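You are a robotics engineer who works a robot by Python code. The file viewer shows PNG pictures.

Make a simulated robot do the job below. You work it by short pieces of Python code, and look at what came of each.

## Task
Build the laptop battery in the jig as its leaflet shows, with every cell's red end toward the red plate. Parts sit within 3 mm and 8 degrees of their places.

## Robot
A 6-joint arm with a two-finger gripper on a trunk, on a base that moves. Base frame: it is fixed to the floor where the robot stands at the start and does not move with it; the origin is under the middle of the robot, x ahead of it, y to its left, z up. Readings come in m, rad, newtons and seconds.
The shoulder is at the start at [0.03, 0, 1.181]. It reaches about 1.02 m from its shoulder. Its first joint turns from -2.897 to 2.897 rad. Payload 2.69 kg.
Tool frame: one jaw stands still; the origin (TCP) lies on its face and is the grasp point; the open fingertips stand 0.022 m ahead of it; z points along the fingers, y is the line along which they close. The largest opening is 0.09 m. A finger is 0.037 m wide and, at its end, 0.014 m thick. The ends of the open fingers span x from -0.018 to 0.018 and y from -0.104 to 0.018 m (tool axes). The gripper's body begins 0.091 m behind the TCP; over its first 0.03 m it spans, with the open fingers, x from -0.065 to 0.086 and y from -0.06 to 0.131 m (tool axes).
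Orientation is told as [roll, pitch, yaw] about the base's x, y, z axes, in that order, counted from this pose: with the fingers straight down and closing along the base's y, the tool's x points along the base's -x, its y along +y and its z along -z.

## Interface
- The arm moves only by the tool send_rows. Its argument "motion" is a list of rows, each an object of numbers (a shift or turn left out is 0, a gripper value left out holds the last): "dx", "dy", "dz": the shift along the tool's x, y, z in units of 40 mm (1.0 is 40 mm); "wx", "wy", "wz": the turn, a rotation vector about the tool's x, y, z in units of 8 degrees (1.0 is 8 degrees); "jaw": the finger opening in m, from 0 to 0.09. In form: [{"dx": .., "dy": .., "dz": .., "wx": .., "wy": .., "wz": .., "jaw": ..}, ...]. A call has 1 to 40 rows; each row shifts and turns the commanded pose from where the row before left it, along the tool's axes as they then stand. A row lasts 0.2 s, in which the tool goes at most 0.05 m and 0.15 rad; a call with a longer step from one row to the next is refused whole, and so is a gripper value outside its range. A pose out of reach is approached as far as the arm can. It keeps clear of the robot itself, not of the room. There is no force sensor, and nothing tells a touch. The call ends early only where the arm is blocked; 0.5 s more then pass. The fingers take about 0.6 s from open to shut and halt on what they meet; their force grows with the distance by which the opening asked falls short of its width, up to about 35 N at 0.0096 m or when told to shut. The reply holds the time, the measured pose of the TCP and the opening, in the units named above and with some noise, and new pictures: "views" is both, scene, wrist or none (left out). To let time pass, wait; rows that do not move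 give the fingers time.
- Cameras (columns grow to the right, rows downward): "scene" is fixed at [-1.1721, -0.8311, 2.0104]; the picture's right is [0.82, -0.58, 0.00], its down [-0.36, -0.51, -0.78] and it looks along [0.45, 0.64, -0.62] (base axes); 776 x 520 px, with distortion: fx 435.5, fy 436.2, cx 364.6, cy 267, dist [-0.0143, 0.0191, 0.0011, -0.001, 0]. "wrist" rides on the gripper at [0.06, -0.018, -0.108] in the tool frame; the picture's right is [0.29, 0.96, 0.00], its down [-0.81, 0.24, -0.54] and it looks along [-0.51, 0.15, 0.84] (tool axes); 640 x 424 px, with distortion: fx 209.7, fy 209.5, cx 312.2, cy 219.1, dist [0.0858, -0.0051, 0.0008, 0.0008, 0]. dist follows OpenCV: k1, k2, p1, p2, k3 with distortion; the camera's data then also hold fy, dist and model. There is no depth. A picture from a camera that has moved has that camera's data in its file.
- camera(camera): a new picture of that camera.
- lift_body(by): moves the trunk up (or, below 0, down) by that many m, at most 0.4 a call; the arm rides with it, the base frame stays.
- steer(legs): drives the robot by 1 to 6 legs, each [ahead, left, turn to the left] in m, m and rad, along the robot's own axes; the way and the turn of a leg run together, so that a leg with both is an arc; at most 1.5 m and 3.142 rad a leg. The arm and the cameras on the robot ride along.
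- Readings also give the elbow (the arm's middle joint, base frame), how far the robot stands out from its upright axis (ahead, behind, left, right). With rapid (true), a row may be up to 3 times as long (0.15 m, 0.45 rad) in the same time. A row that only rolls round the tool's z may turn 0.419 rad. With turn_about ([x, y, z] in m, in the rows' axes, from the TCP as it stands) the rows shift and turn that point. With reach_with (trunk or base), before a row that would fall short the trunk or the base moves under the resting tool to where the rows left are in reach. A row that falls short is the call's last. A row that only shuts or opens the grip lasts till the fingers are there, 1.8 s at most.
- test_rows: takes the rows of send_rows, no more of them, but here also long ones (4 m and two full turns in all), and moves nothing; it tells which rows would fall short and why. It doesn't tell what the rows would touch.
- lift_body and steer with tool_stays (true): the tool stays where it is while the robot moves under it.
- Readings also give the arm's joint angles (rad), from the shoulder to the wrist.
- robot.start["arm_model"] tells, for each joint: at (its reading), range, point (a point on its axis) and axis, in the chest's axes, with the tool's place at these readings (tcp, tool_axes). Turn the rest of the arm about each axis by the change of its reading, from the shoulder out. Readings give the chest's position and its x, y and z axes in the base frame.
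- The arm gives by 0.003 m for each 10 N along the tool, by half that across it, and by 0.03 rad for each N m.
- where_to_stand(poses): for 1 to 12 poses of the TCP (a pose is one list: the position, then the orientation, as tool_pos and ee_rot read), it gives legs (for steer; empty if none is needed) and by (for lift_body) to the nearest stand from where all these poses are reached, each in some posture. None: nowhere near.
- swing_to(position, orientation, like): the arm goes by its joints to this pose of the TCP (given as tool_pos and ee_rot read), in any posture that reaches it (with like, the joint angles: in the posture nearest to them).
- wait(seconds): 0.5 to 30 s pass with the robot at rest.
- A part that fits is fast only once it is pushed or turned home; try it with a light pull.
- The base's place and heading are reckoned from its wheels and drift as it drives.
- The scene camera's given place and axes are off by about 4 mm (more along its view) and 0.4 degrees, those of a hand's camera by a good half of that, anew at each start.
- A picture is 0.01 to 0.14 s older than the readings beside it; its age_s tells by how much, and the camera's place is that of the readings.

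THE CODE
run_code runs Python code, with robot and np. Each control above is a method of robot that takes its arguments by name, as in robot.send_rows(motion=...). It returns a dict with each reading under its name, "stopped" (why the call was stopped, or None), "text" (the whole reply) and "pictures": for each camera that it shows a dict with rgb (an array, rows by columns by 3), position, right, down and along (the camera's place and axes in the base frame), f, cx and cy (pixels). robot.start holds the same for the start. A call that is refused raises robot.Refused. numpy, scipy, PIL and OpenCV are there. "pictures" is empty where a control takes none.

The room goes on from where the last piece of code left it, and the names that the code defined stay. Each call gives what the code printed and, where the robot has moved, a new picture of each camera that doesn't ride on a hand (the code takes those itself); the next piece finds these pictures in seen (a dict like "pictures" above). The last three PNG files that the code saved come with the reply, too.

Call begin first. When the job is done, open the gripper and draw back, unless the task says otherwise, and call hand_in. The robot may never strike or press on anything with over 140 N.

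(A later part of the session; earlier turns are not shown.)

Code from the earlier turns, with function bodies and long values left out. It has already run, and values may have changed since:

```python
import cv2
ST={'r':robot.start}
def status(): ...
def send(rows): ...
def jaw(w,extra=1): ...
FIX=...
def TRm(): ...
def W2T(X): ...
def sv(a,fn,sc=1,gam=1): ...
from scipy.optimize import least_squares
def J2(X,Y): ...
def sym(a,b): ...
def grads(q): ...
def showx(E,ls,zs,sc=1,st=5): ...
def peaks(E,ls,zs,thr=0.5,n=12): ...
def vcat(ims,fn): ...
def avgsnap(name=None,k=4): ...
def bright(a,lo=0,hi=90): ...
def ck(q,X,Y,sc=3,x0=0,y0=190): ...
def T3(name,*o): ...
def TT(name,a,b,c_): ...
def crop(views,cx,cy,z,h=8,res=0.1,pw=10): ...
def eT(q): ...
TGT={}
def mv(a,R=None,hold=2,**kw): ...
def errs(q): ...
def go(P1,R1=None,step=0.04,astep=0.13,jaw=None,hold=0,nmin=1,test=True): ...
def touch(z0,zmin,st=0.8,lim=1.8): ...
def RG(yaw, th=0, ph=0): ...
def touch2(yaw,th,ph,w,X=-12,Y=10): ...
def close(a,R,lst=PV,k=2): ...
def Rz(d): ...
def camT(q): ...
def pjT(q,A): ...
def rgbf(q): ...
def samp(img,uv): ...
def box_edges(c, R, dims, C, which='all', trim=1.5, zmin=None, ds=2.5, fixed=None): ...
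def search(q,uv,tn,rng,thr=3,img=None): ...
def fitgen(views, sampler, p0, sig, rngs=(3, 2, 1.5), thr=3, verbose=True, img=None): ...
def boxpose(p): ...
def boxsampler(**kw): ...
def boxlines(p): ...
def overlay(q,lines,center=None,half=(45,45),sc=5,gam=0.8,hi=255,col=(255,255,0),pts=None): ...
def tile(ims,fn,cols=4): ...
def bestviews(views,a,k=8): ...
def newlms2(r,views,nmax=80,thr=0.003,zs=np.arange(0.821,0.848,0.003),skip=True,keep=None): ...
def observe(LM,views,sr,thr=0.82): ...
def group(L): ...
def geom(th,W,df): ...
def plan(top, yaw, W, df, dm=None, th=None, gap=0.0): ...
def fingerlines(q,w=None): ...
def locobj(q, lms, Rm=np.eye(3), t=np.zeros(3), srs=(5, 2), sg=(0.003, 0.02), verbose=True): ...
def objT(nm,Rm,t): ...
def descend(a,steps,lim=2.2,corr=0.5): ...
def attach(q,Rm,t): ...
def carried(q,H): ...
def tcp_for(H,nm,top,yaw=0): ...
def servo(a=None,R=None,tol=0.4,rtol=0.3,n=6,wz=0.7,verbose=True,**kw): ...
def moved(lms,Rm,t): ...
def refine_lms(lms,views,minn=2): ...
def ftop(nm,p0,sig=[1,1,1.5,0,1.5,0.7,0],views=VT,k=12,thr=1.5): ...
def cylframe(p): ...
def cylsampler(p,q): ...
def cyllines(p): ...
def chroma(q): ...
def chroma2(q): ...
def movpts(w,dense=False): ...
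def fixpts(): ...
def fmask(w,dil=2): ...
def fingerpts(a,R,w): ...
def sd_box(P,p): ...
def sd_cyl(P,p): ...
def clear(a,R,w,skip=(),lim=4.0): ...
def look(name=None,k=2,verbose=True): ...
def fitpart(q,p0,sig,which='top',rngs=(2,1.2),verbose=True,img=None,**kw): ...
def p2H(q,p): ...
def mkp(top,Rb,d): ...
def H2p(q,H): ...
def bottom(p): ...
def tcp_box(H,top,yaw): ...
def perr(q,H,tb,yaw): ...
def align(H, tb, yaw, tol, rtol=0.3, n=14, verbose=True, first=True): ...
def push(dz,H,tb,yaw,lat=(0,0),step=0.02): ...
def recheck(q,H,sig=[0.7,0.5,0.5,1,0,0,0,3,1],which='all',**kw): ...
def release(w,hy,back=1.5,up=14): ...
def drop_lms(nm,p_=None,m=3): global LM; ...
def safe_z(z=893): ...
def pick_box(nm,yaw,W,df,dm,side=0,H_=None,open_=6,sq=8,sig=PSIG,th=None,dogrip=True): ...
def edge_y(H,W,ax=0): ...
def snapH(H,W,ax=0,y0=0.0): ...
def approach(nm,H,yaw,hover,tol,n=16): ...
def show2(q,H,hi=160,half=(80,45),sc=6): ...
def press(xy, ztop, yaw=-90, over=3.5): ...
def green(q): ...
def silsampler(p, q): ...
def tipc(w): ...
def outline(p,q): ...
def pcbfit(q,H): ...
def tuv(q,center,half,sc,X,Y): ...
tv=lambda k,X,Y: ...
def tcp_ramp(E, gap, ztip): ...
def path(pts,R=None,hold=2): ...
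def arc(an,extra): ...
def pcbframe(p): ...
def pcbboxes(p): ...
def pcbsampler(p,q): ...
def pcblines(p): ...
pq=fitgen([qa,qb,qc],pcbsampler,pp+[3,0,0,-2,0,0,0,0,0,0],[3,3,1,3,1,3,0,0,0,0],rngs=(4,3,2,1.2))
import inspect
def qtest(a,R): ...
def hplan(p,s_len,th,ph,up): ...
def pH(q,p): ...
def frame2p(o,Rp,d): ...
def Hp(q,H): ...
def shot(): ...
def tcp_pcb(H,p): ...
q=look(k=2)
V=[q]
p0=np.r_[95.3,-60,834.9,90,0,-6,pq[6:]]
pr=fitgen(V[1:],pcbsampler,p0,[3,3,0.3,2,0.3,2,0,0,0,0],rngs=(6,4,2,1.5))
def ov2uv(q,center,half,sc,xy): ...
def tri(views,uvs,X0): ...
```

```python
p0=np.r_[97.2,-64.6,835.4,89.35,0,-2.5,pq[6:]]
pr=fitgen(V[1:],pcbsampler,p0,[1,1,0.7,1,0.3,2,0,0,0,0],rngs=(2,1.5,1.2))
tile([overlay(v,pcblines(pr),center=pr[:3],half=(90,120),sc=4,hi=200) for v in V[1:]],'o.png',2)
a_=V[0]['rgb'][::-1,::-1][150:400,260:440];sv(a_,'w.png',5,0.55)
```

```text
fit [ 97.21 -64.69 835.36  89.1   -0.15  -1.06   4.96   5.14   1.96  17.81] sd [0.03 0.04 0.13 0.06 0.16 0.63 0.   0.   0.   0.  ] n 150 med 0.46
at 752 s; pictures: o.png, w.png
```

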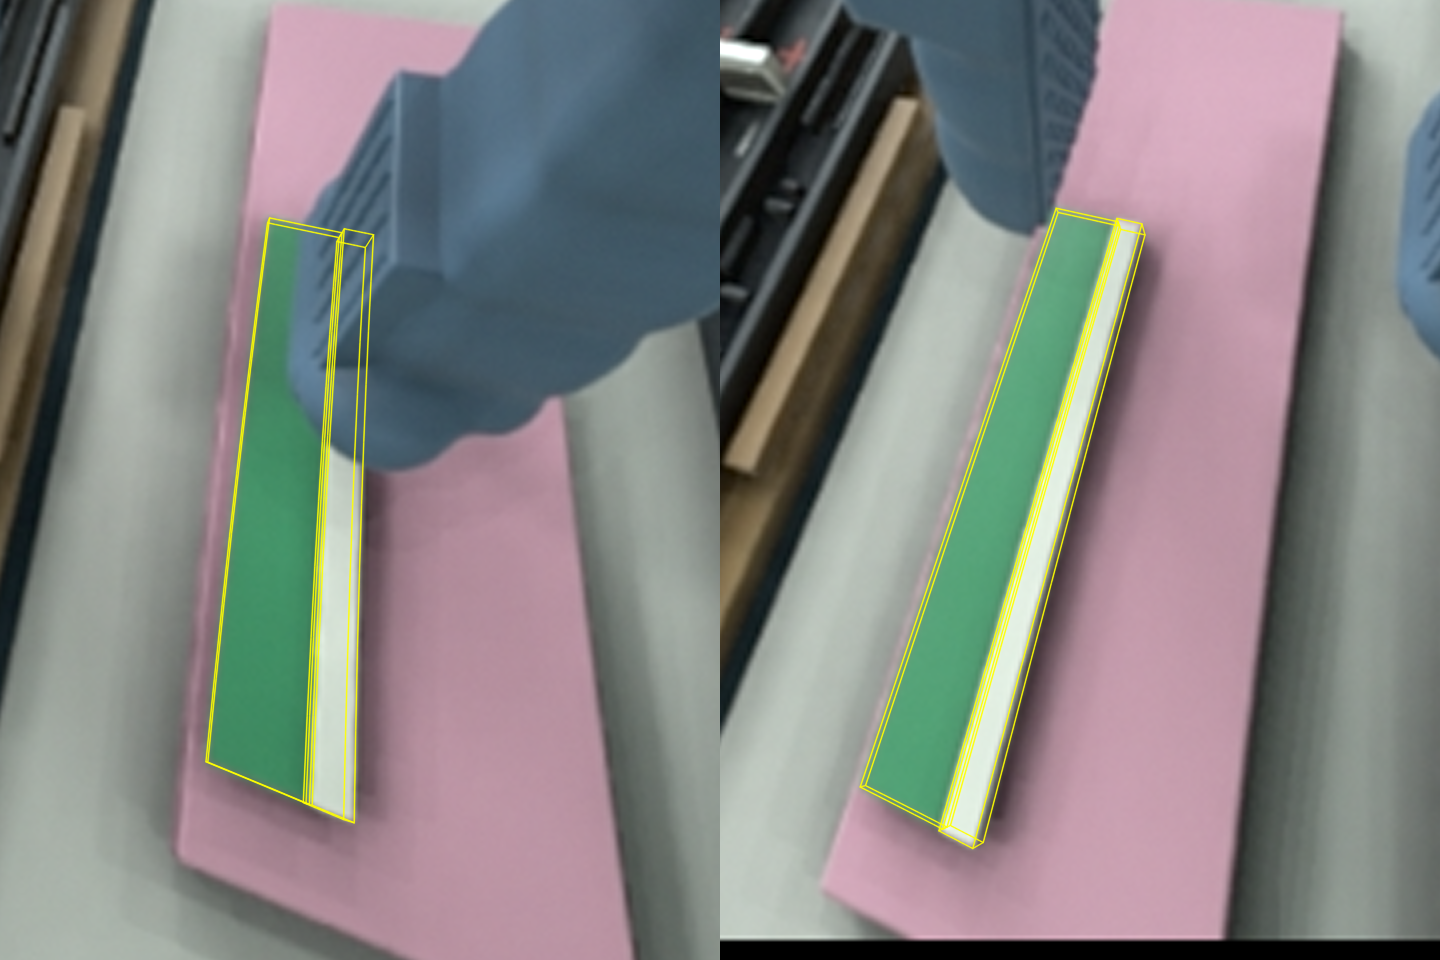

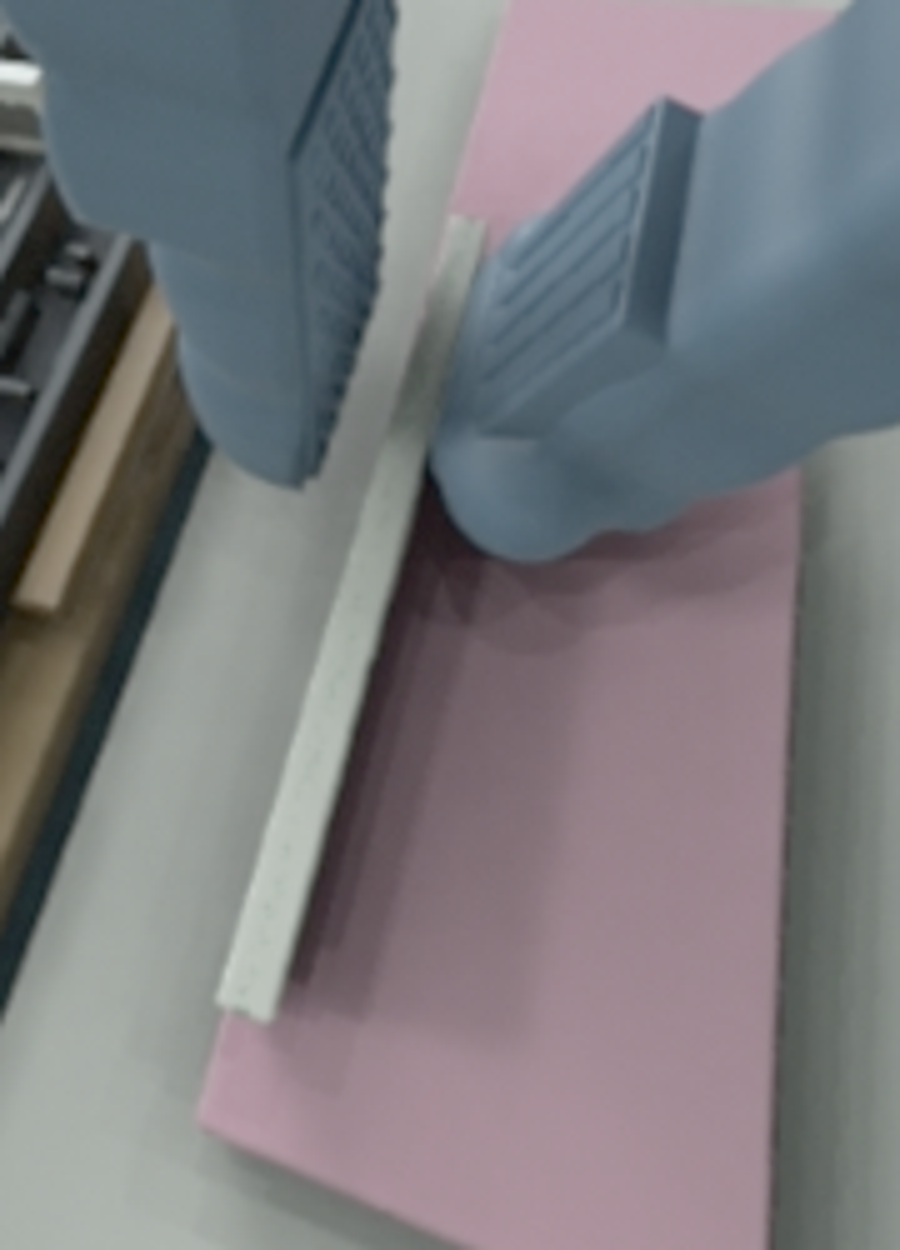

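```python
R=RG(90,0);Yc=-64.7
jaw(0.026,2)
a=np.array([72.5,Yc,851.0]);print(clear(a,R,26),clear(a-[12,0,0],R,26))
mv(a+[0,0,22],R,step=0.02,hold=0);q=servo(a+[0,0,10],tol=0.6,n=4)
q,ok=descend(a,[4,0]);assert ok
mv(a-[11.5,0,0],step=0.002);q=look(k=2)
p0=pr.copy();p0[0]=W2T(q['P'])[0]+27.3;p0[3]=90
p1=fitgen([q],pcbsampler,p0,[2,0.5,0.1,1,0.1,0.5,0,0,0,0],rngs=(4,2,1.2))
print('foot - face',p1[0]-W2T(q['P'])[0])
tile([overlay(q,L,center=p1[:3],half=(100,110),sc=4,hi=200) for L in([],pcblines(p1))],'o.png',2)
```

```text
[('fixed', 'riser', 3.7), ('moving', 'riser', 1.3)] [('moving', 'riser', 1.3)]
servo 2 at [ 72.52 -64.51 861.17] err [0.02 0.19 0.17] [-0.23 -0.11  0.09] inl 115 sd [0.08 0.04 0.04] w 0.0262
  dz 4 err [-0.38 -0.02  1.19] [-0.21 -0.13  0.09] w 0.0262 inl 105
  dz 0 err [-0.31  0.59  1.27] [-0.22 -0.12  0.09] w 0.0262 inl 95
inl 113 T [ 60.64 -64.42 853.34] rpyT [-0.2   0.22 90.1 ] sd [0.07 0.04 0.04] vs reading [-0.5 -1.4  0.7] vs cmd [ 0.5 -1.3 -1.3] w 0.0262
fit [ 86.73 -64.04 835.29  91.27  -0.2   -1.45   4.96   5.14   1.96  17.81] sd [0.06 0.07 0.09 0.12 0.1  0.48 0.   0.   0.   0.  ] n 74 med 0.73
foot - face 26.08116304845136
at 760 s; pictures: scene, o.png
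```

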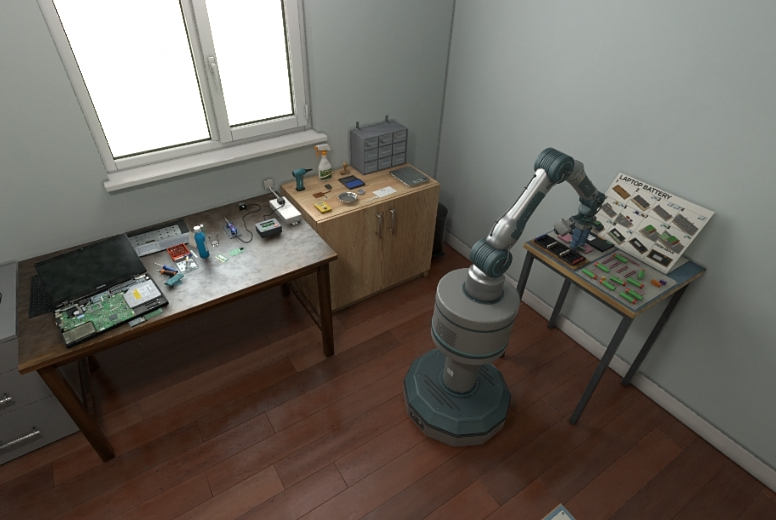

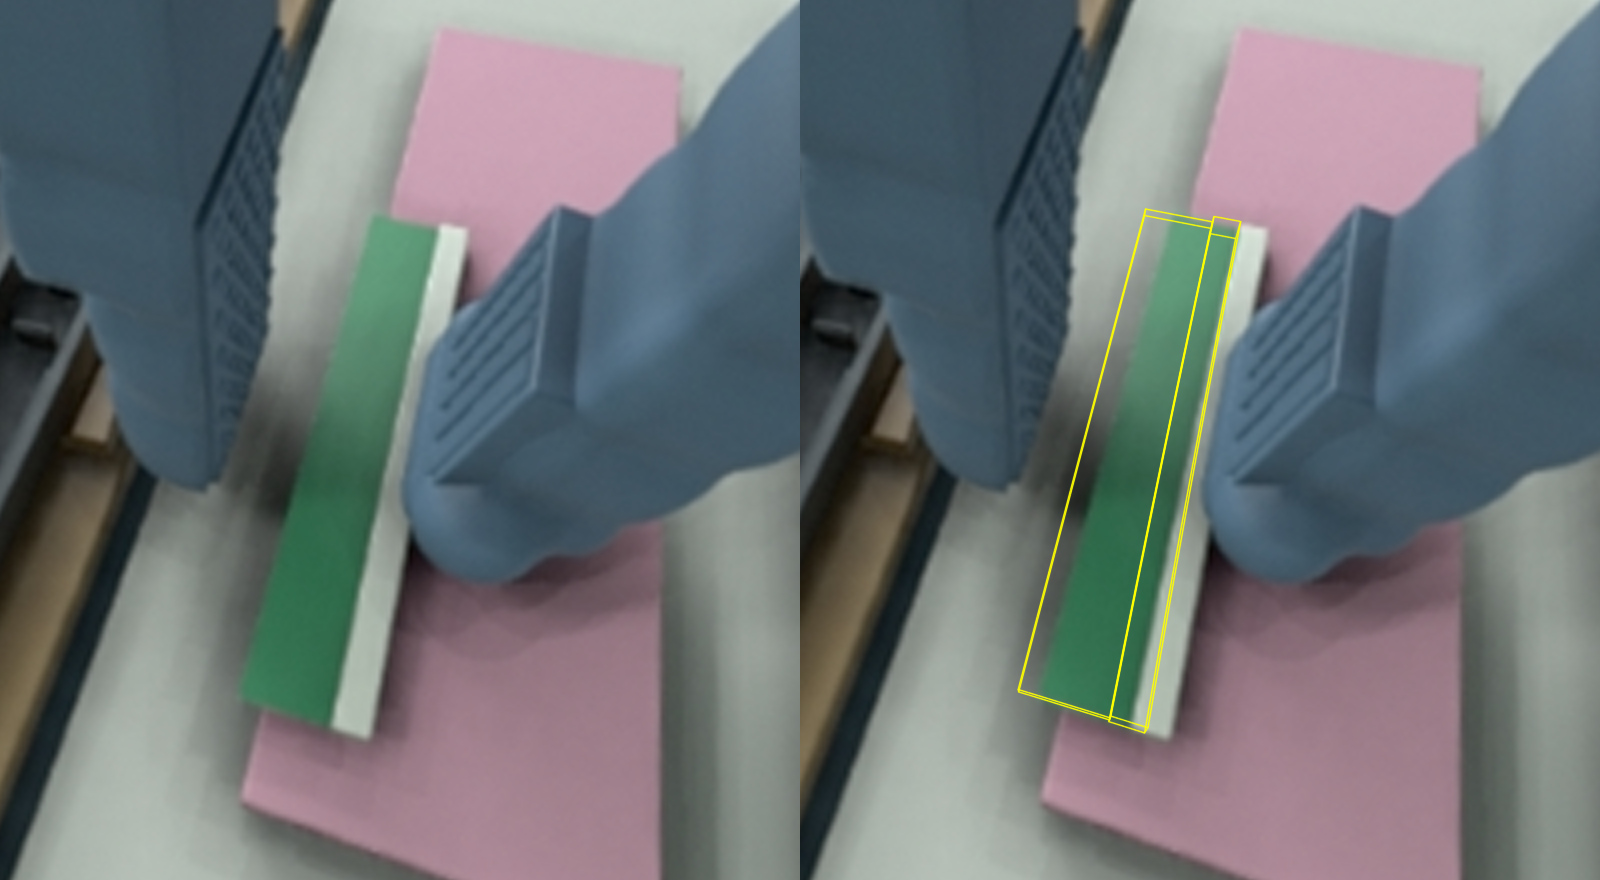

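```python
def fitlie(q,p,xs):
    best=None
    for x in xs:
        p0=p.copy();p0[0]=x
        A,Tn=pcbsampler(p0,q)(p0);uv=pjT(q,A);tn=pjT(q,A+Tn*0.1)-uv;tn/=np.linalg.norm(tn,axis=1,keepdims=True)+1e-12
        m,nr,ok,gm=search(q,uv,tn,1.2,3,None);sc=np.minimum(gm[ok],15).sum()
        if best is None or sc>best[0]: best=(sc,p0)
    return fitgen([q],pcbsampler,best[1],[1,1,0,1,0,0,0,0,0,0],rngs=(2,1.2),verbose=False)
pl=pr.copy();pl[3]=90;pl[4]=0
pl=fitlie(q,pl,np.arange(86,96,0.5));print(pl.round(2))
PRB=[]
def rec(kind,q,p):
    o,Rp=pcbframe(p);l,t_,s_=Rp.T;Rt=TRm().T@q['R'];P=W2T(q['P'])
    X=o+t_*p[7]/2 if kind=='m' else o+s_*p[9]+t_*p[8]/2
    v=(X-P)@Rt;y,z=tipc(q['jaw']*1e3)
    out=(kind,round(v[1]-y,2),round(v[2]-z,2)) if kind=='m' else (kind,round(v[1],2),round(v[2],2))
    print(out,'x',p[0].round(2),'yaw',p[3].round(2),'P',P.round(2));PRB.append(out)
rec('m',q,pl)
def probe(kind,z,dx=1.2,extra=0):
    global pl,q
    if kind=='m':
        up=z-9.9-837.9;x=pl[0]-34.5+np.sqrt(max(1,7.5**2-up**2))*-1+0;x=pl[0]+np.sqrt(max(1,7.5**2-up**2))-34.5-1.2-extra;sg=-1
    else: x=pl[0]-17.8+extra;sg=1
    xm=pl[0]-23.5
    mv([xm,Yc,TGT['a'][2]],step=0.004,hold=0);servo(np.array([x-sg*(3+extra),Yc,z]),tol=0.5,n=4,verbose=False)
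    mv([x+sg*dx,Yc,z],step=0.0008,hold=3);q=look(None,2,False);pl=fitlie(q,pl,pl[0]+np.arange(-3.5,3.6,0.5));rec(kind,q,pl)
probe('m',851,2.5);probe('f',848,1);probe('m',852);probe('f',852,1)
tile([overlay(q,L,center=pl[:3],half=(100,110),sc=4,hi=200) for L in([],pcblines(pl))],'o.png',2)
```

```text
[ 90.78 -64.21 835.36  89.82   0.    -1.06   4.96   5.14   1.96  17.81]
('m', np.float64(4.47), np.float64(5.59)) x 90.78 yaw 89.82 P [ 60.64 -64.42 853.34]
('m', np.float64(5.85), np.float64(4.26)) x 88.19 yaw 89.84 P [ 59.54 -64.31 852.21]
('f', np.float64(-2.0), np.float64(13.1)) x 89.38 yaw 89.82 P [ 69.54 -63.89 849.1 ]
('m', np.float64(5.28), np.float64(4.79)) x 88.2 yaw 89.66 P [ 58.63 -65.99 852.47]
('f', np.float64(-0.96), np.float64(15.91)) x 91.41 yaw 89.76 P [ 72.63 -63.99 851.92]
at 781 s; pictures: scene, o.png
```

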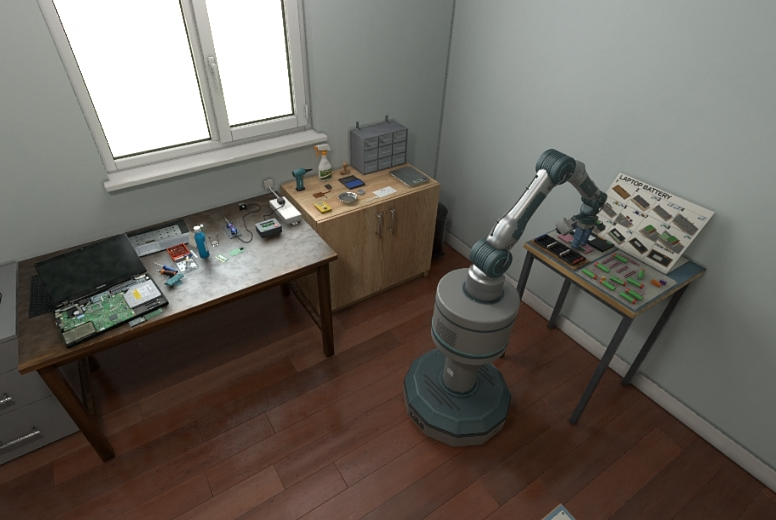

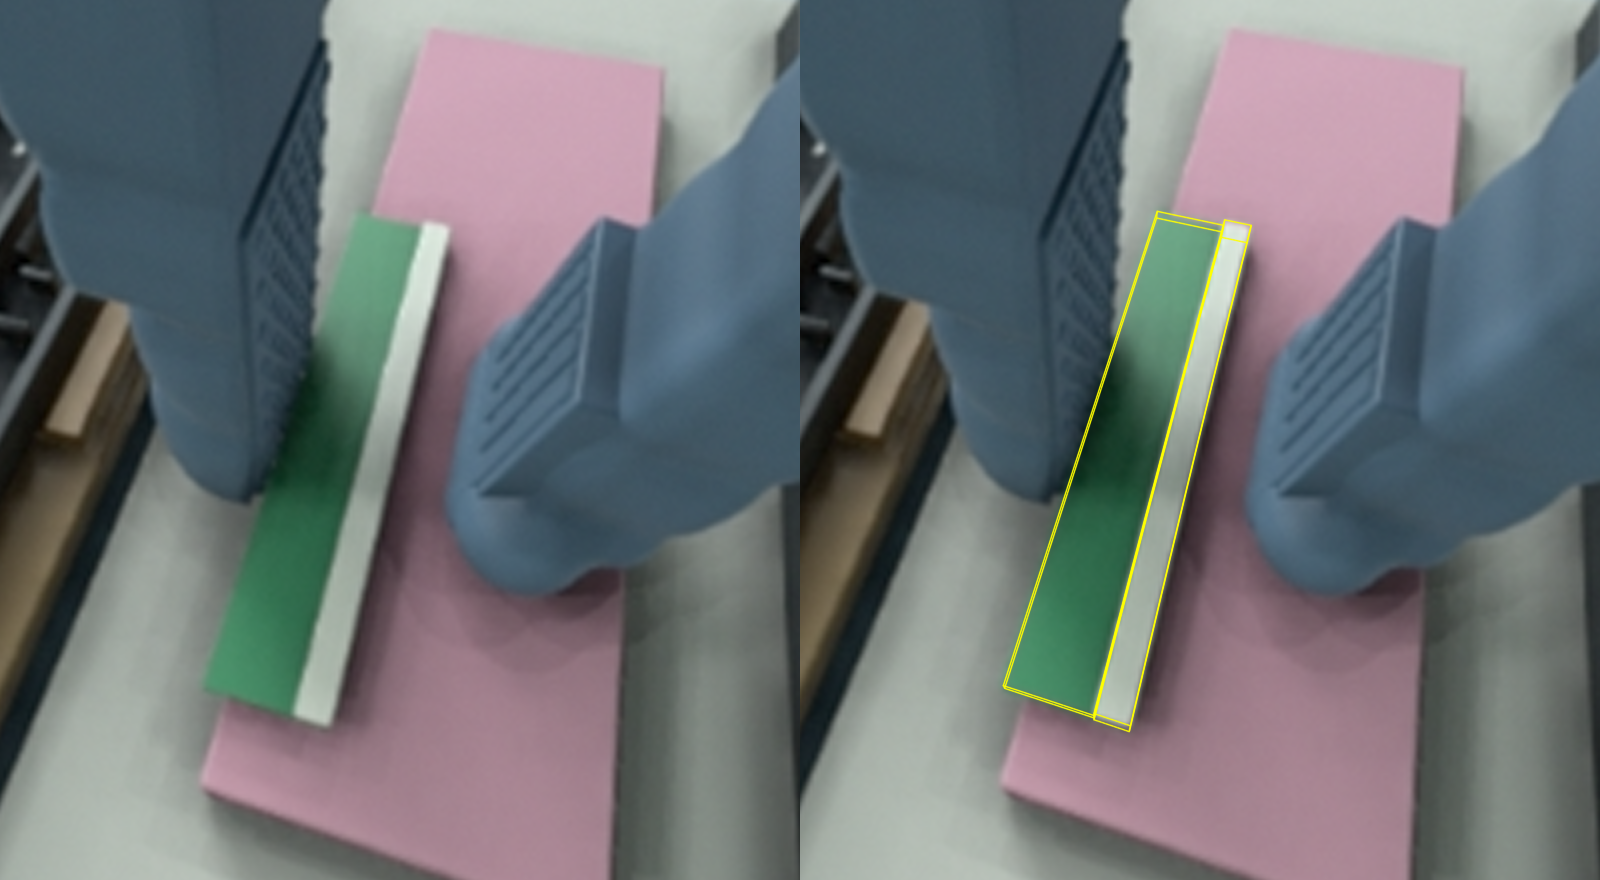

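```python
probe('m',851.5,3.5)
for z in(851.5,853.5,855): probe('f',z,1.0)
probe('m',851.5,3.5)
for z in(856.3,854.3,851.5): probe('f',z,1.0)
```

```text
('m', np.float64(6.56), np.float64(3.52)) x 87.2 yaw 89.84 P [ 58.93 -63.82 851.23]
('f', np.float64(-0.91), np.float64(14.75)) x 89.02 yaw 89.99 P [ 70.29 -64.35 850.76]
('f', np.float64(-0.89), np.float64(17.3)) x 92.05 yaw 90.0 P [ 73.33 -65.51 853.31]
('f', np.float64(-0.79), np.float64(18.21)) x 94.17 yaw 90.04 P [ 75.68 -64.89 854.23]
('m', np.float64(5.87), np.float64(4.11)) x 89.7 yaw 89.81 P [ 60.81 -65.56 851.98]
('f', np.float64(-1.07), np.float64(20.38)) x 91.51 yaw 89.83 P [ 72.54 -65.1  856.39]
('f', np.float64(-0.77), np.float64(17.88)) x 94.01 yaw 90.01 P [ 75.5  -64.57 853.89]
('f', np.float64(-0.79), np.float64(15.5)) x 94.19 yaw 90.02 P [ 75.7  -65.42 851.52]
at 817 s; pictures: scene
```

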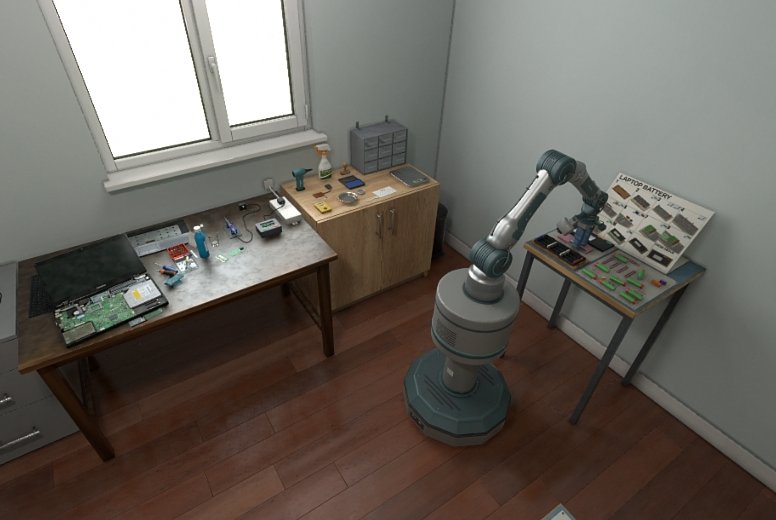

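```python
probe('m',851.5,5.3)
FY=-0.8
mv(TGT['a']+[3,0,0],step=0.003,hold=0);mv(TGT['a']+[0,0,30],step=0.01,hold=0);jaw(0.05,1)
Rr=RG(90,-30);Rt=TRm().T@Rr
def ramp(phi,d=4.0,fw=0.0):
    piv=np.array([pl[0],Yc,832.8])
    if phi<=60:
        an=np.radians(phi+5.1);T=piv+17.87*np.array([-np.cos(an),0,np.sin(an)])+d*Rt[:,2]
    else:
        an=np.radians(phi)+np.arctan2(1.6,17.8-d);T=piv+np.hypot(1.6,17.8-d)*np.array([-np.cos(an),0,np.sin(an)])
    return T+[fw,0,0]-Rt[:,2]*22-Rt[:,1]*FY
a0=ramp(0,3.3,-2.5);print(a0,clear(a0,Rr,50),[ramp(p_).round(1) for p_ in(0,20,40,60,78)])
mv(a0+[0,0,30],Rr);status()
q=servo(a0+[0,0,14],tol=0.6,n=5)
q,ok=descend(a0,[6,2,0]);assert ok
q=servo(a0,tol=0.5,n=3)
q=look(k=2);pl=fitlie(q,pl,pl[0]+np.arange(-1,1.1,0.5));print(pl.round(2))
tile([overlay(q,L,center=pl[:3],half=(100,110),sc=4,hi=200) for L in([],pcblines(pl)+fingerlines(q))],'o.png',2)
```

```text
('m', np.float64(5.33), np.float64(4.56)) x 89.46 yaw 89.87 P [ 60.06 -64.82 852.48]
[ 59.1171 -64.7    850.1832] [('fixed', 'mat', 2.3)] [array([ 62. , -64.7, 849.6]), array([ 63.6, -64.7, 855.6]), array([ 67.2, -64.7, 860.6]), array([ 72.2, -64.7, 864.2]), array([ 76.5, -64.7, 865.3])]
t 825.7 pos [ 0.556  -0.0663  0.881 ] rpy [-30.25   0.06  86.4 ] w 0.0504 q [ 0.14  0.25  0.    2.2   0.22  0.18 -1.86]
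servo 1 at [ 59.37 -64.24 864.44] err [0.25 0.46 0.26] [ 0.11 -0.    0.03] inl 163 sd [0.04 0.03 0.05] w 0.0504
  dz 6 err [ 0.57 -0.5   0.14] [ 0.06 -0.02  0.01] w 0.0504 inl 139
  dz 2 err [ 0.75  0.93 -0.89] [ 0.09 -0.   -0.01] w 0.0504 inl 140
  dz 0 err [ 0.36  0.55 -0.01] [ 0.09 -0.01 -0.02] w 0.0504 inl 139
servo 2 at [ 59.6  -65.34 851.07] err [ 0.49 -0.64  0.88] [ 0.09  0.   -0.02] inl 136 sd [0.03 0.03 0.05] w 0.0504
inl 137 T [ 59.61 -65.34 851.07] rpyT [-30.    -0.09  89.98] sd [0.03 0.03 0.05] vs reading [-1.  -0.6 -0.5] vs cmd [ 0.2 -0.4 -0.7] w 0.0504
[ 90.16 -65.48 835.36  89.83   0.    -1.06   4.96   5.14   1.96  17.81]
at 832 s; pictures: scene, o.png
```

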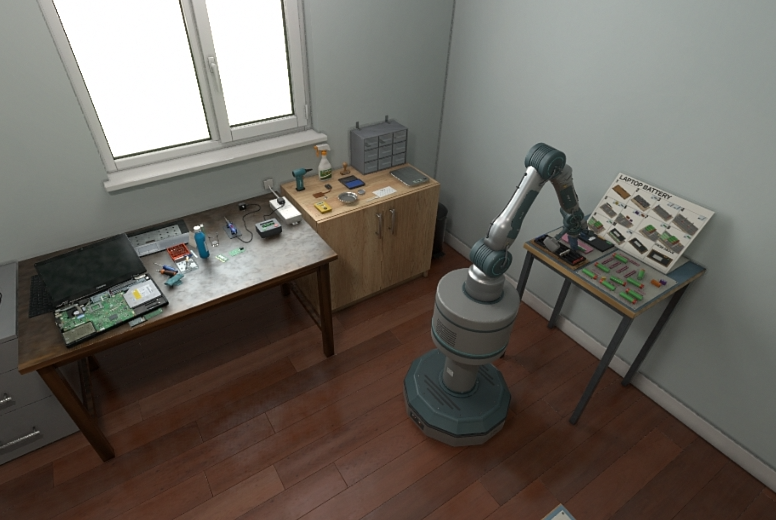

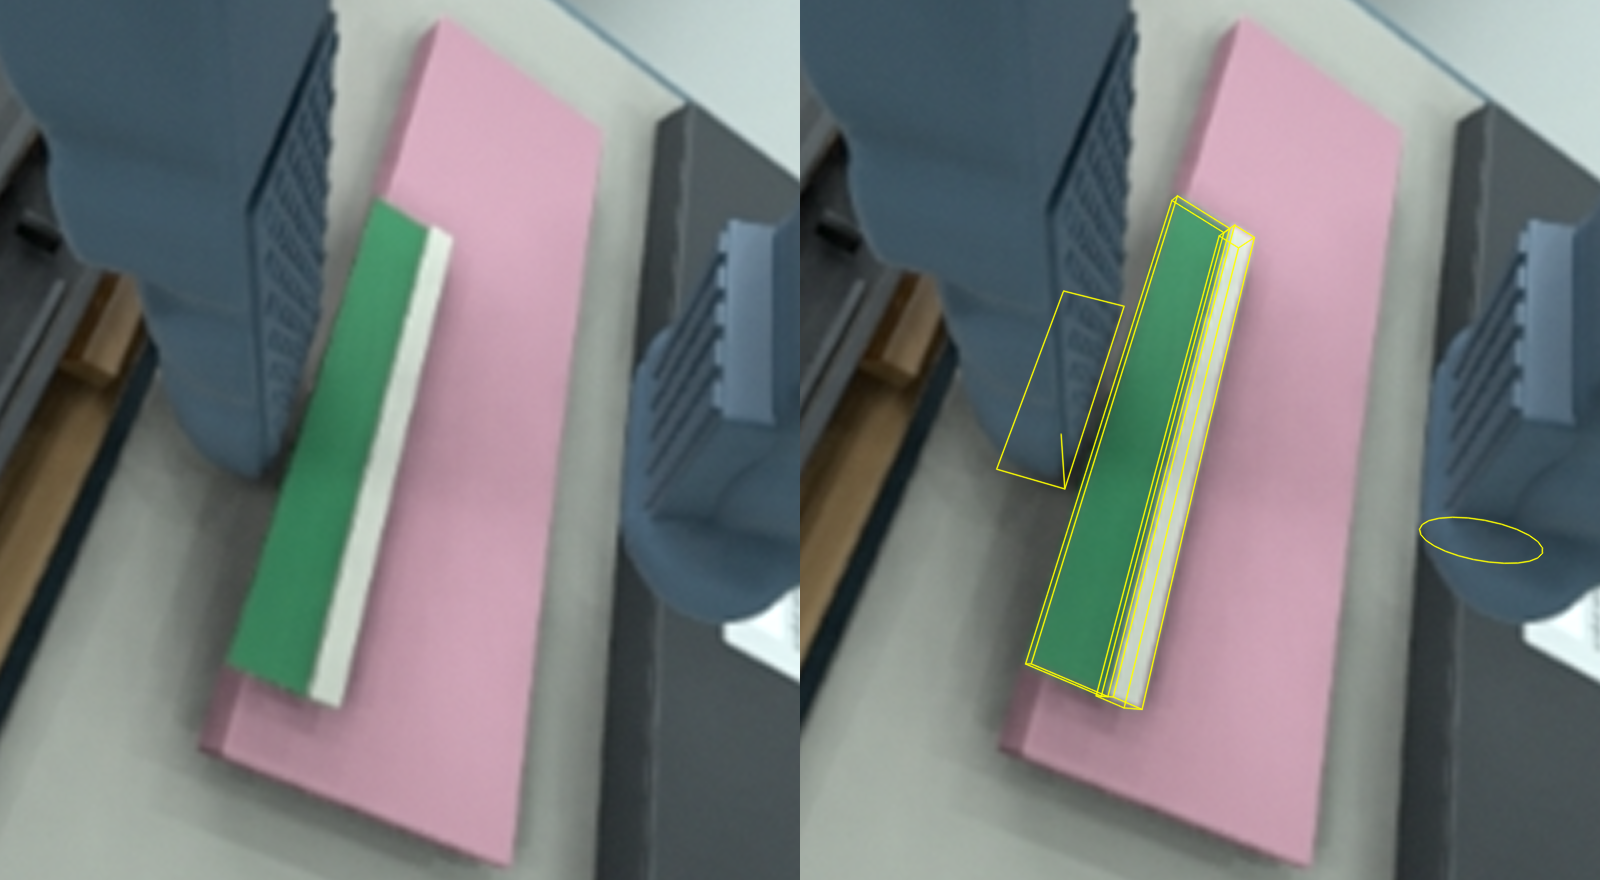

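```python
def fitroll(q,pl,phis,dxs):
    best=None
    for ph in phis:
        for dx in dxs:
            r=np.radians(ph);p0=pl.copy();p0[5]=ph;p0[0]=pl[0]+dx+2.57*np.sin(r);p0[2]=832.8+2.57*abs(np.cos(r))
            A,Tn=pcbsampler(p0,q)(p0);uv=pjT(q,A);tn=pjT(q,A+Tn*0.1)-uv;tn/=np.linalg.norm(tn,axis=1,keepdims=True)+1e-12
            m,nr,ok,gm=search(q,uv,tn,1.2,3,None);sc=np.minimum(gm[ok],15).sum()
            if best is None or sc>best[0]: best=(sc,p0,dx)
    print('roll',best[1][5],'slide',best[2]);return best[1]
pl[0]=89.9
path([ramp(0,4,-0.7),ramp(5,4,0.2),ramp(10,4,0.4),ramp(15,4,0.5),ramp(20,4,0.5),ramp(25,4,0.5)],hold=2)
q=look(k=2);print(errs(q)[0])
p1=fitroll(q,pl,np.arange(-2,40,3),np.arange(-1,8,1))
tile([overlay(q,L,center=pl[:3],half=(100,110),sc=4,hi=200) for L in([],pcblines(p1)+fingerlines(q))],'o.png',2)
```

```text
inl 143 T [ 65.23 -66.41 856.13] rpyT [-29.71   0.35  89.97] sd [0.03 0.03 0.05] vs reading [-0.4 -1.7 -1.1] vs cmd [-0.3 -1.5 -2.5] w 0.0504
[-0.0119 -1.7132 -0.8217]
roll 1.0 slide 4
at 834 s; pictures: scene, o.png
```

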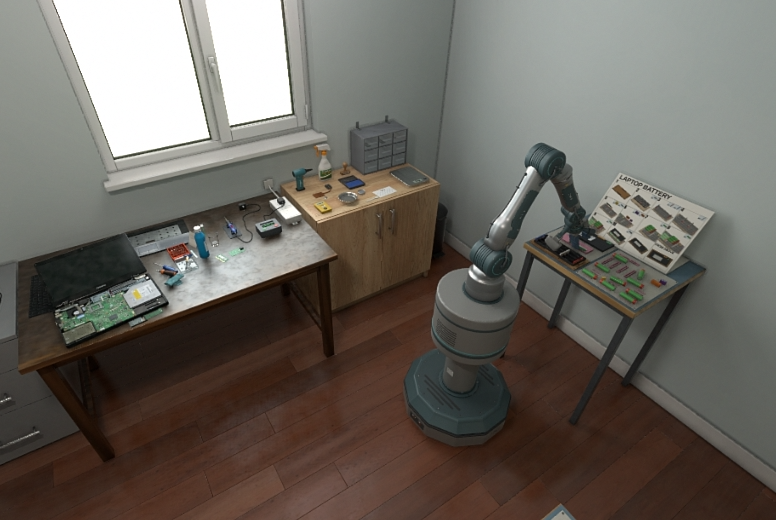

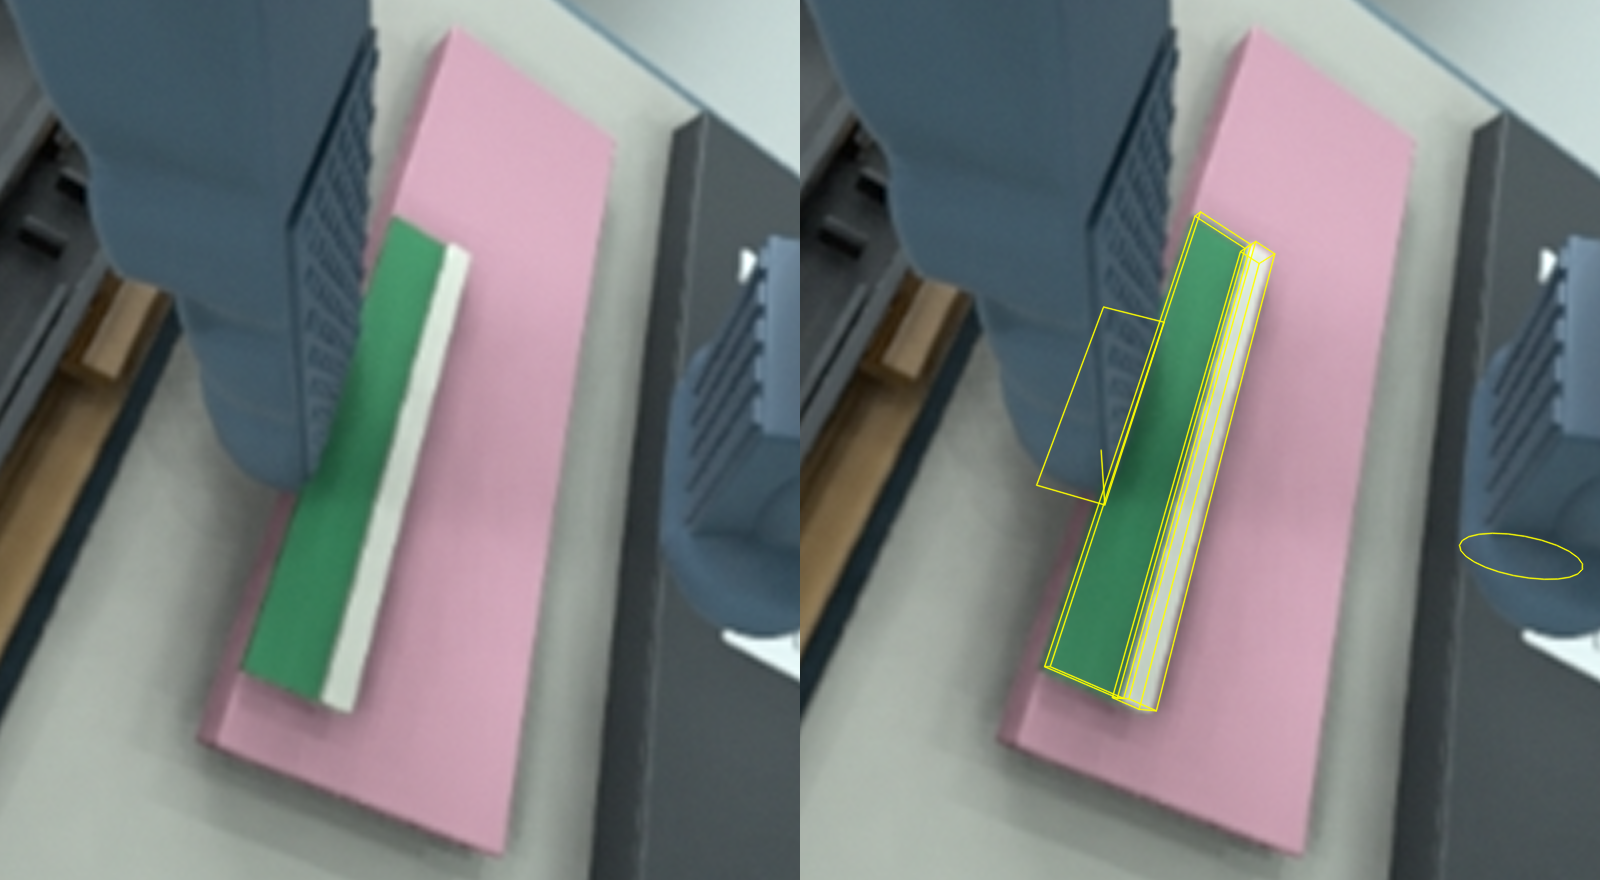

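```python
RS=7.2
def poly(phi,px):
    r=np.radians(phi);s_=np.array([-np.cos(r),np.sin(r)]);t_=np.array([np.sin(r),np.cos(r)])
    P=[(0,0),(5.14,0),(5.14,5),(3.55,5),(3.55,17.8),(1.6,17.8),(1.6,14),(0,14),(0,7),(1.6,7),(1.6,5),(0,5)]
    return np.array([np.array([px,832.8])+t*t_+s*s_ for t,s in P])
def pdist(c,P):
    d=[]
    for i in range(len(P)):
        a_,b_=P[i],P[(i+1)%len(P)];u=np.clip((c-a_)@(b_-a_)/((b_-a_)@(b_-a_)),0,1);x=a_+u*(b_-a_);d.append((np.linalg.norm(c-x),x))
    return min(d,key=lambda t:t[0])
def scoop(th,w,T):
    t=np.radians(th);ez=np.array([np.sin(t),-np.cos(t)]);ey=np.array([np.cos(t),np.sin(t)])
    y,z=tipc(w);c=T+ey*(y-FY)+ez*(z-22)
    for phi in np.arange(0,96,0.5):
        P=poly(phi,0);px=-((P-T)@ey).max()/ey[0];P=poly(phi,px);d,x=pdist(c,P)
        if d>=RS and (phi>0 or True) and (x-c)[0]>0: return c.round(1),phi,round(px,1),round(np.degrees(np.arctan2((x-c)[1],(x-c)[0])),0),round(np.linalg.norm(c-[76.5,832.6])-RS,1),round(d-RS,1)
    return c.round(1),None
T=np.array([92.5,833.5])
for th,w in[(30,23),(30,19),(30,17),(30,15),(30,13),(30,11),(30,8),(30,7),(30,5),(20,7),(10,7),(5,7),(20,8),(10,8),(25,19),(25,17),(25,15),(25,11),(25,7)]: print(th,w,scoop(th,w,T))
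Yc=-65
def spose(th,T,Y=Yc):
    R=RG(-90,th);Rt=TRm().T@R;return np.array([T[0],Y,T[1]])-Rt[:,2]*22-Rt[:,1]*FY,R
for th,w in((28,24),(28,20),(28,15),(28,7),(5,7)):
    a,R=spose(th,T);print(th,w,a.round(1),clear(a,R,w))
```

```text
30 23 (array([ 59.8, 829.2]), np.float64(0.0), np.float64(89.9), np.float64(23.0), np.float64(9.9), np.float64(6.2))
30 19 (array([ 62.8, 831.9]), np.float64(0.0), np.float64(89.9), np.float64(15.0), np.float64(6.5), np.float64(2.4))
30 17 (array([ 64.3, 833.3]), np.float64(0.0), np.float64(89.9), np.float64(8.0), np.float64(5.0), np.float64(0.7))
30 15 (array([ 65.8, 834.8]), np.float64(14.0), np.float64(88.8), np.float64(32.0), np.float64(3.8), np.float64(0.0))
30 13 (array([ 67.2, 836.3]), np.float64(23.5), np.float64(88.1), np.float64(44.0), np.float64(2.8), np.float64(0.1))
30 11 (array([ 68.6, 837.9]), np.float64(31.5), np.float64(87.7), np.float64(50.0), np.float64(2.3), np.float64(0.1))
30 8 (array([ 70.7, 840.3]), np.float64(46.0), np.float64(87.1), np.float64(21.0), np.float64(2.4), np.float64(0.0))
30 7 (array([ 71.4, 841.1]), np.float64(50.5), np.float64(87.1), np.float64(20.0), np.float64(2.7), np.float64(0.0))
30 5 (array([ 72.7, 842.8]), np.float64(58.5), np.float64(87.0), np.float64(16.0), np.float64(3.7), np.float64(0.0))
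20 7 (array([ 73. , 844.6]), np.float64(0.0), np.float64(90.9), np.float64(-90.0), np.float64(5.3), np.float64(1.1))
10 7 (array([ 75.2, 847.9]), np.float64(67.5), np.float64(87.5), np.float64(16.0), np.float64(8.1), np.float64(0.0))
5 7 (array([ 76.6, 849.3]), np.float64(73.0), np.float64(87.5), np.float64(8.0), np.float64(9.5), np.float64(0.1))
20 8 (array([ 72.2, 843.9]), np.float64(0.0), np.float64(90.9), np.float64(-83.0), np.float64(4.9), np.float64(0.4))
10 8 (array([ 74.3, 847.3]), np.float64(64.0), np.float64(87.6), np.float64(18.0), np.float64(7.7), np.float64(0.1))
25 19 (array([ 62.8, 834.5]), np.float64(0.0), np.float64(90.4), np.float64(0.0), np.float64(6.6), np.float64(2.6))
25 17 (array([ 64.4, 835.8]), np.float64(0.0), np.float64(90.4), np.float64(0.0), np.float64(5.3), np.float64(1.0))
25 15 (array([ 66. , 837.1]), np.float64(19.0), np.float64(88.9), np.float64(24.0), np.float64(4.2), np.float64(0.0))
25 11 (array([ 69.1, 839.9]), np.float64(37.0), np.float64(87.8), np.float64(42.0), np.float64(3.2), np.float64(0.1))
25 7 (array([ 72.1, 842.9]), np.float64(55.0), np.float64(87.2), np.float64(11.0), np.float64(4.0), np.float64(0.0))
28 24 [ 82.9 -65.  853.3] [('fixed', 'riser', 1.6), ('moving', 'mat', -0.8), ('moving', 'jig', 1.6), ('moving', 'back', -1.2), ('moving', 'fF', -1.3)]
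28 20 [ 82.9 -65.  853.3] [('fixed', 'riser', 1.6), ('moving', 'mat', 1.8), ('moving', 'back', 1.5), ('moving', 'fF', 1.7)]
28 15 [ 82.9 -65.  853.3] [('fixed', 'riser', 1.6), ('moving', 'back', 3.6), ('moving', 'riser', 3.4)]
28 7 [ 82.9 -65.  853.3] [('fixed', 'riser', 1.6), ('moving', 'riser', 3.2)]
5 7 [ 91.4 -65.  855.5] [('fixed', 'riser', 1.3)]
at 834 s; pictures: none, as the robot has not moved
```

```python
mv(TGT['a']+[-2,0,25],step=0.008,hold=0)
R=RG(90,0);mv([72,Yc,880],R,hold=0);jaw(0.026,1)
pl[0]=93.9;pl[1]=-65
servo(np.array([69.5,Yc,862]),tol=0.6,n=4);q=look(None,2,False);pl=fitlie(q,pl,np.arange(91,97,0.5));print(pl.round(2))
servo(np.array([69.5,Yc,852]),tol=0.6,n=3)
probe('m',851.5,4.5)
def band(q):
    return q['rgb'][::-1,::-1][200:340,300:380]
def inhand(q,H):
    pe=Hp(q,H);pf=fitgen([q],pcbsampler,pe,[0.4,0.4,1.0,1,1.0,8,0,0,0,0],rngs=(2,1.2),verbose=False);d=pf-pe
    print('   t',ST['r']['time'],'w',q['jaw'],'change xyz',d[:3].round(2),'yaw/slope/roll',d[3:6].round(1));return pf
def griptest(th,up,sq,rows=15):
    global pl,q
    a,R,w,e_=hplan(pl,0,th,0,up);hy=Rz(pl[3])@[0,1,0];a=a+hy*0.8;print('plan',a.round(1),round(w,1),e_.round(1),clear(a,R,w+3.5,lim=2))
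    mv(a+hy*0.8+[0,0,9],R,step=0.005,hold=0);jaw((w+4.5)*1e-3,1);servo(a+hy*0.8+[0,0,5],tol=0.6,n=3,verbose=False)
    servo(a+hy*0.3,tol=0.4,n=5)
    print('grip',jaw((w-sq)*1e-3,2));q=look(None,2,False);p_=fitlie(q,pl,pl[0]+np.arange(-2,2.1,0.5));H=pH(q,p_);Q=[q]
    mv(TGT['a']+[0,0,2.5]);q=look(None,2,False);inhand(q,H);Q.append(q)
    send([{'dx':0.0}]*rows);q=look(None,2,False);inhand(q,H);Q.append(q)
    a1=TGT['a'].copy();mv(a1+[0,25,0],step=0.008,hold=0);mv(a1,step=0.008);q=look(None,2,False);inhand(q,H);Q.append(q)
    tile([cv2.resize(np.clip(band(v)*1.3,0,255).astype(np.uint8),None,fx=6,fy=6,interpolation=cv2.INTER_CUBIC) for v in Q],'o.png',4)
    return H,a1
Ht,a1=griptest(0,2.6,4)
```

```text
servo 3 at [ 69.72 -65.06 862.13] err [ 0.22 -0.06  0.13] [-0.11  0.19  0.26] inl 114 sd [0.08 0.04 0.04] w 0.0264
[ 93.35 -65.78 835.36  89.95   0.    -1.06   4.96   5.14   1.96  17.81]
servo 0 at [ 69.78 -64.68 851.82] err [ 0.28  0.32 -0.18] [-0.1   0.17  0.25] inl 105 sd [0.07 0.03 0.04] w 0.0264
('m', np.float64(5.97), np.float64(4.38)) x 90.17 yaw 89.89 P [ 61.39 -64.58 852.26]
plan [ 71.6 -64.8 848.4] 16.5 [ 0.   0.  13.4] [('moving', 'riser', -0.1)]
servo 4 at [ 70.64 -65.   848.77] err [-0.63 -0.22  0.33] [ 0.09 -0.08  0.07] inl 97 sd [0.07 0.03 0.04] w 0.0216
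grip 0.0129
   t 856.0 w 0.0129 change xyz [ 0.16 -0.35  1.07] yaw/slope/roll [ 0.  -0.6 -0.2]
   t 859.1 w 0.0129 change xyz [ 0.13 -0.33  1.15] yaw/slope/roll [ 0.1 -0.5  0.1]
   t 861.5 w 0.0124 change xyz [ 0.16 -0.4  -0.52] yaw/slope/roll [-0.1 -0.5 -1.2]
at 862 s; pictures: scene, o.png
```

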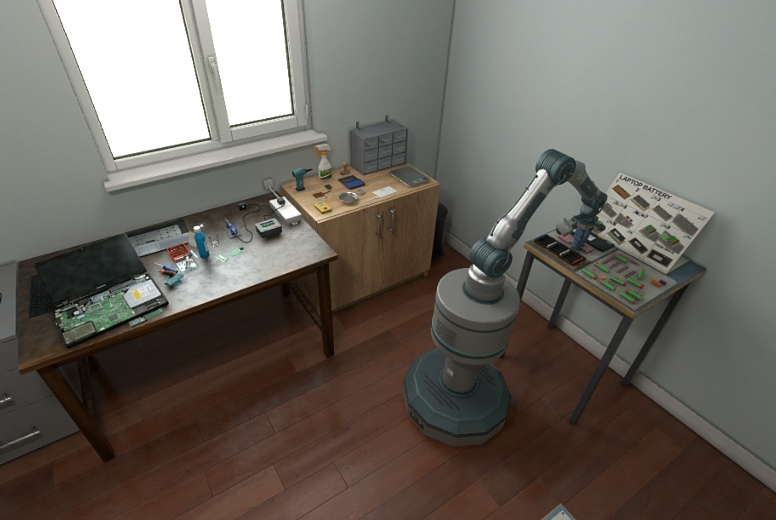

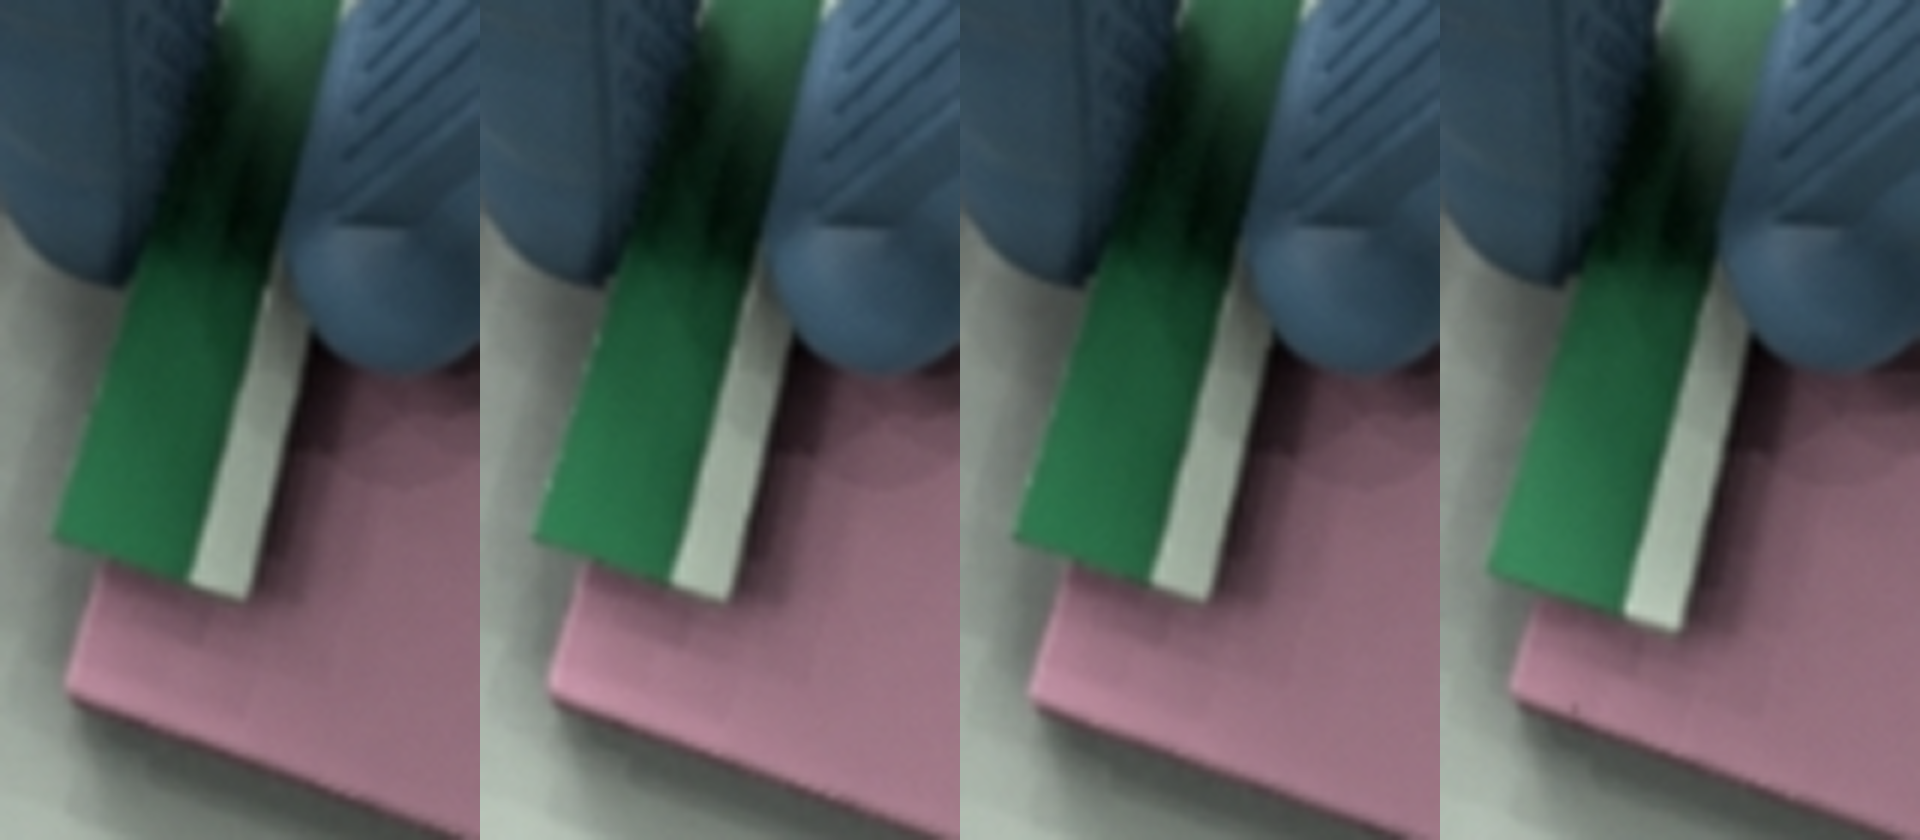

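```python
print(Ht)
q=look(k=3)
for z0,r0 in((835.36,-1),(835.36,10),(835.36,20)):
    p0=pl.copy();p0[2]=z0;p0[5]=r0;p0=fitlie(q,p0,np.arange(84,93,0.5))
    p1=fitgen([q],pcbsampler,p0,[1,1,0.3,1,0.3,8,0,0,0,0],rngs=(2,1.2))
    rec('m',q,p1);rec('f',q,p1)
tile([overlay(q,L,center=pl[:3],half=(100,110),sc=4,hi=200) for L in([],pcblines(p1)+fingerlines(q))],'o.png',2)
```

```text
{'t': array([ -1.2265, -18.4275,  15.3566]), 'R': array([[-1.    , -0.0021,  0.0003],
       [ 0.0003,  0.013 ,  0.9999],
       [ 0.0021, -0.9999,  0.013 ]]), 'd': array([ 4.9603,  5.1423,  1.9649, 17.8083])}
inl 105 T [ 70.98 -65.8  851.22] rpyT [-0.05 -0.18 89.99] sd [0.07 0.04 0.04] vs reading [-0.6  1.  -0.5] vs cmd [ 0.2 -0.2 -0.2] w 0.0124
fit [ 89.59 -65.43 835.32  89.91  -0.15  -1.73   4.96   5.14   1.96  17.81] sd [0.05 0.12 0.25 0.08 0.26 1.02 0.   0.   0.   0.  ] n 52 med 0.26
('m', np.float64(2.19), np.float64(6.61)) x 89.59 yaw 89.91 P [ 70.98 -65.8  851.22]
('f', np.float64(-0.76), np.float64(15.46)) x 89.59 yaw 89.91 P [ 70.98 -65.8  851.22]
fit [ 89.56 -65.28 835.24  89.91  -0.01   1.21   4.96   5.14   1.96  17.81] sd [0.06 0.14 0.27 0.09 0.26 1.48 0.   0.   0.   0.  ] n 50 med 0.41
('m', np.float64(2.07), np.float64(6.69)) x 89.56 yaw 89.91 P [ 70.98 -65.8  851.22]
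('f', np.float64(-0.79), np.float64(14.62)) x 89.56 yaw 89.91 P [ 70.98 -65.8  851.22]
fit [ 88.21 -64.99 835.31  89.91  -0.1   33.41   4.96   5.14   1.96  17.81] sd [0.1  0.19 0.26 0.09 0.28 1.14 0.   0.   0.   0.  ] n 48 med 0.33
('m', np.float64(2.07), np.float64(7.04)) x 88.21 yaw 89.91 P [ 70.98 -65.8  851.22]
('f', np.float64(-2.9), np.float64(5.29)) x 88.21 yaw 89.91 P [ 70.98 -65.8  851.22]
at 862 s; pictures: o.png
```

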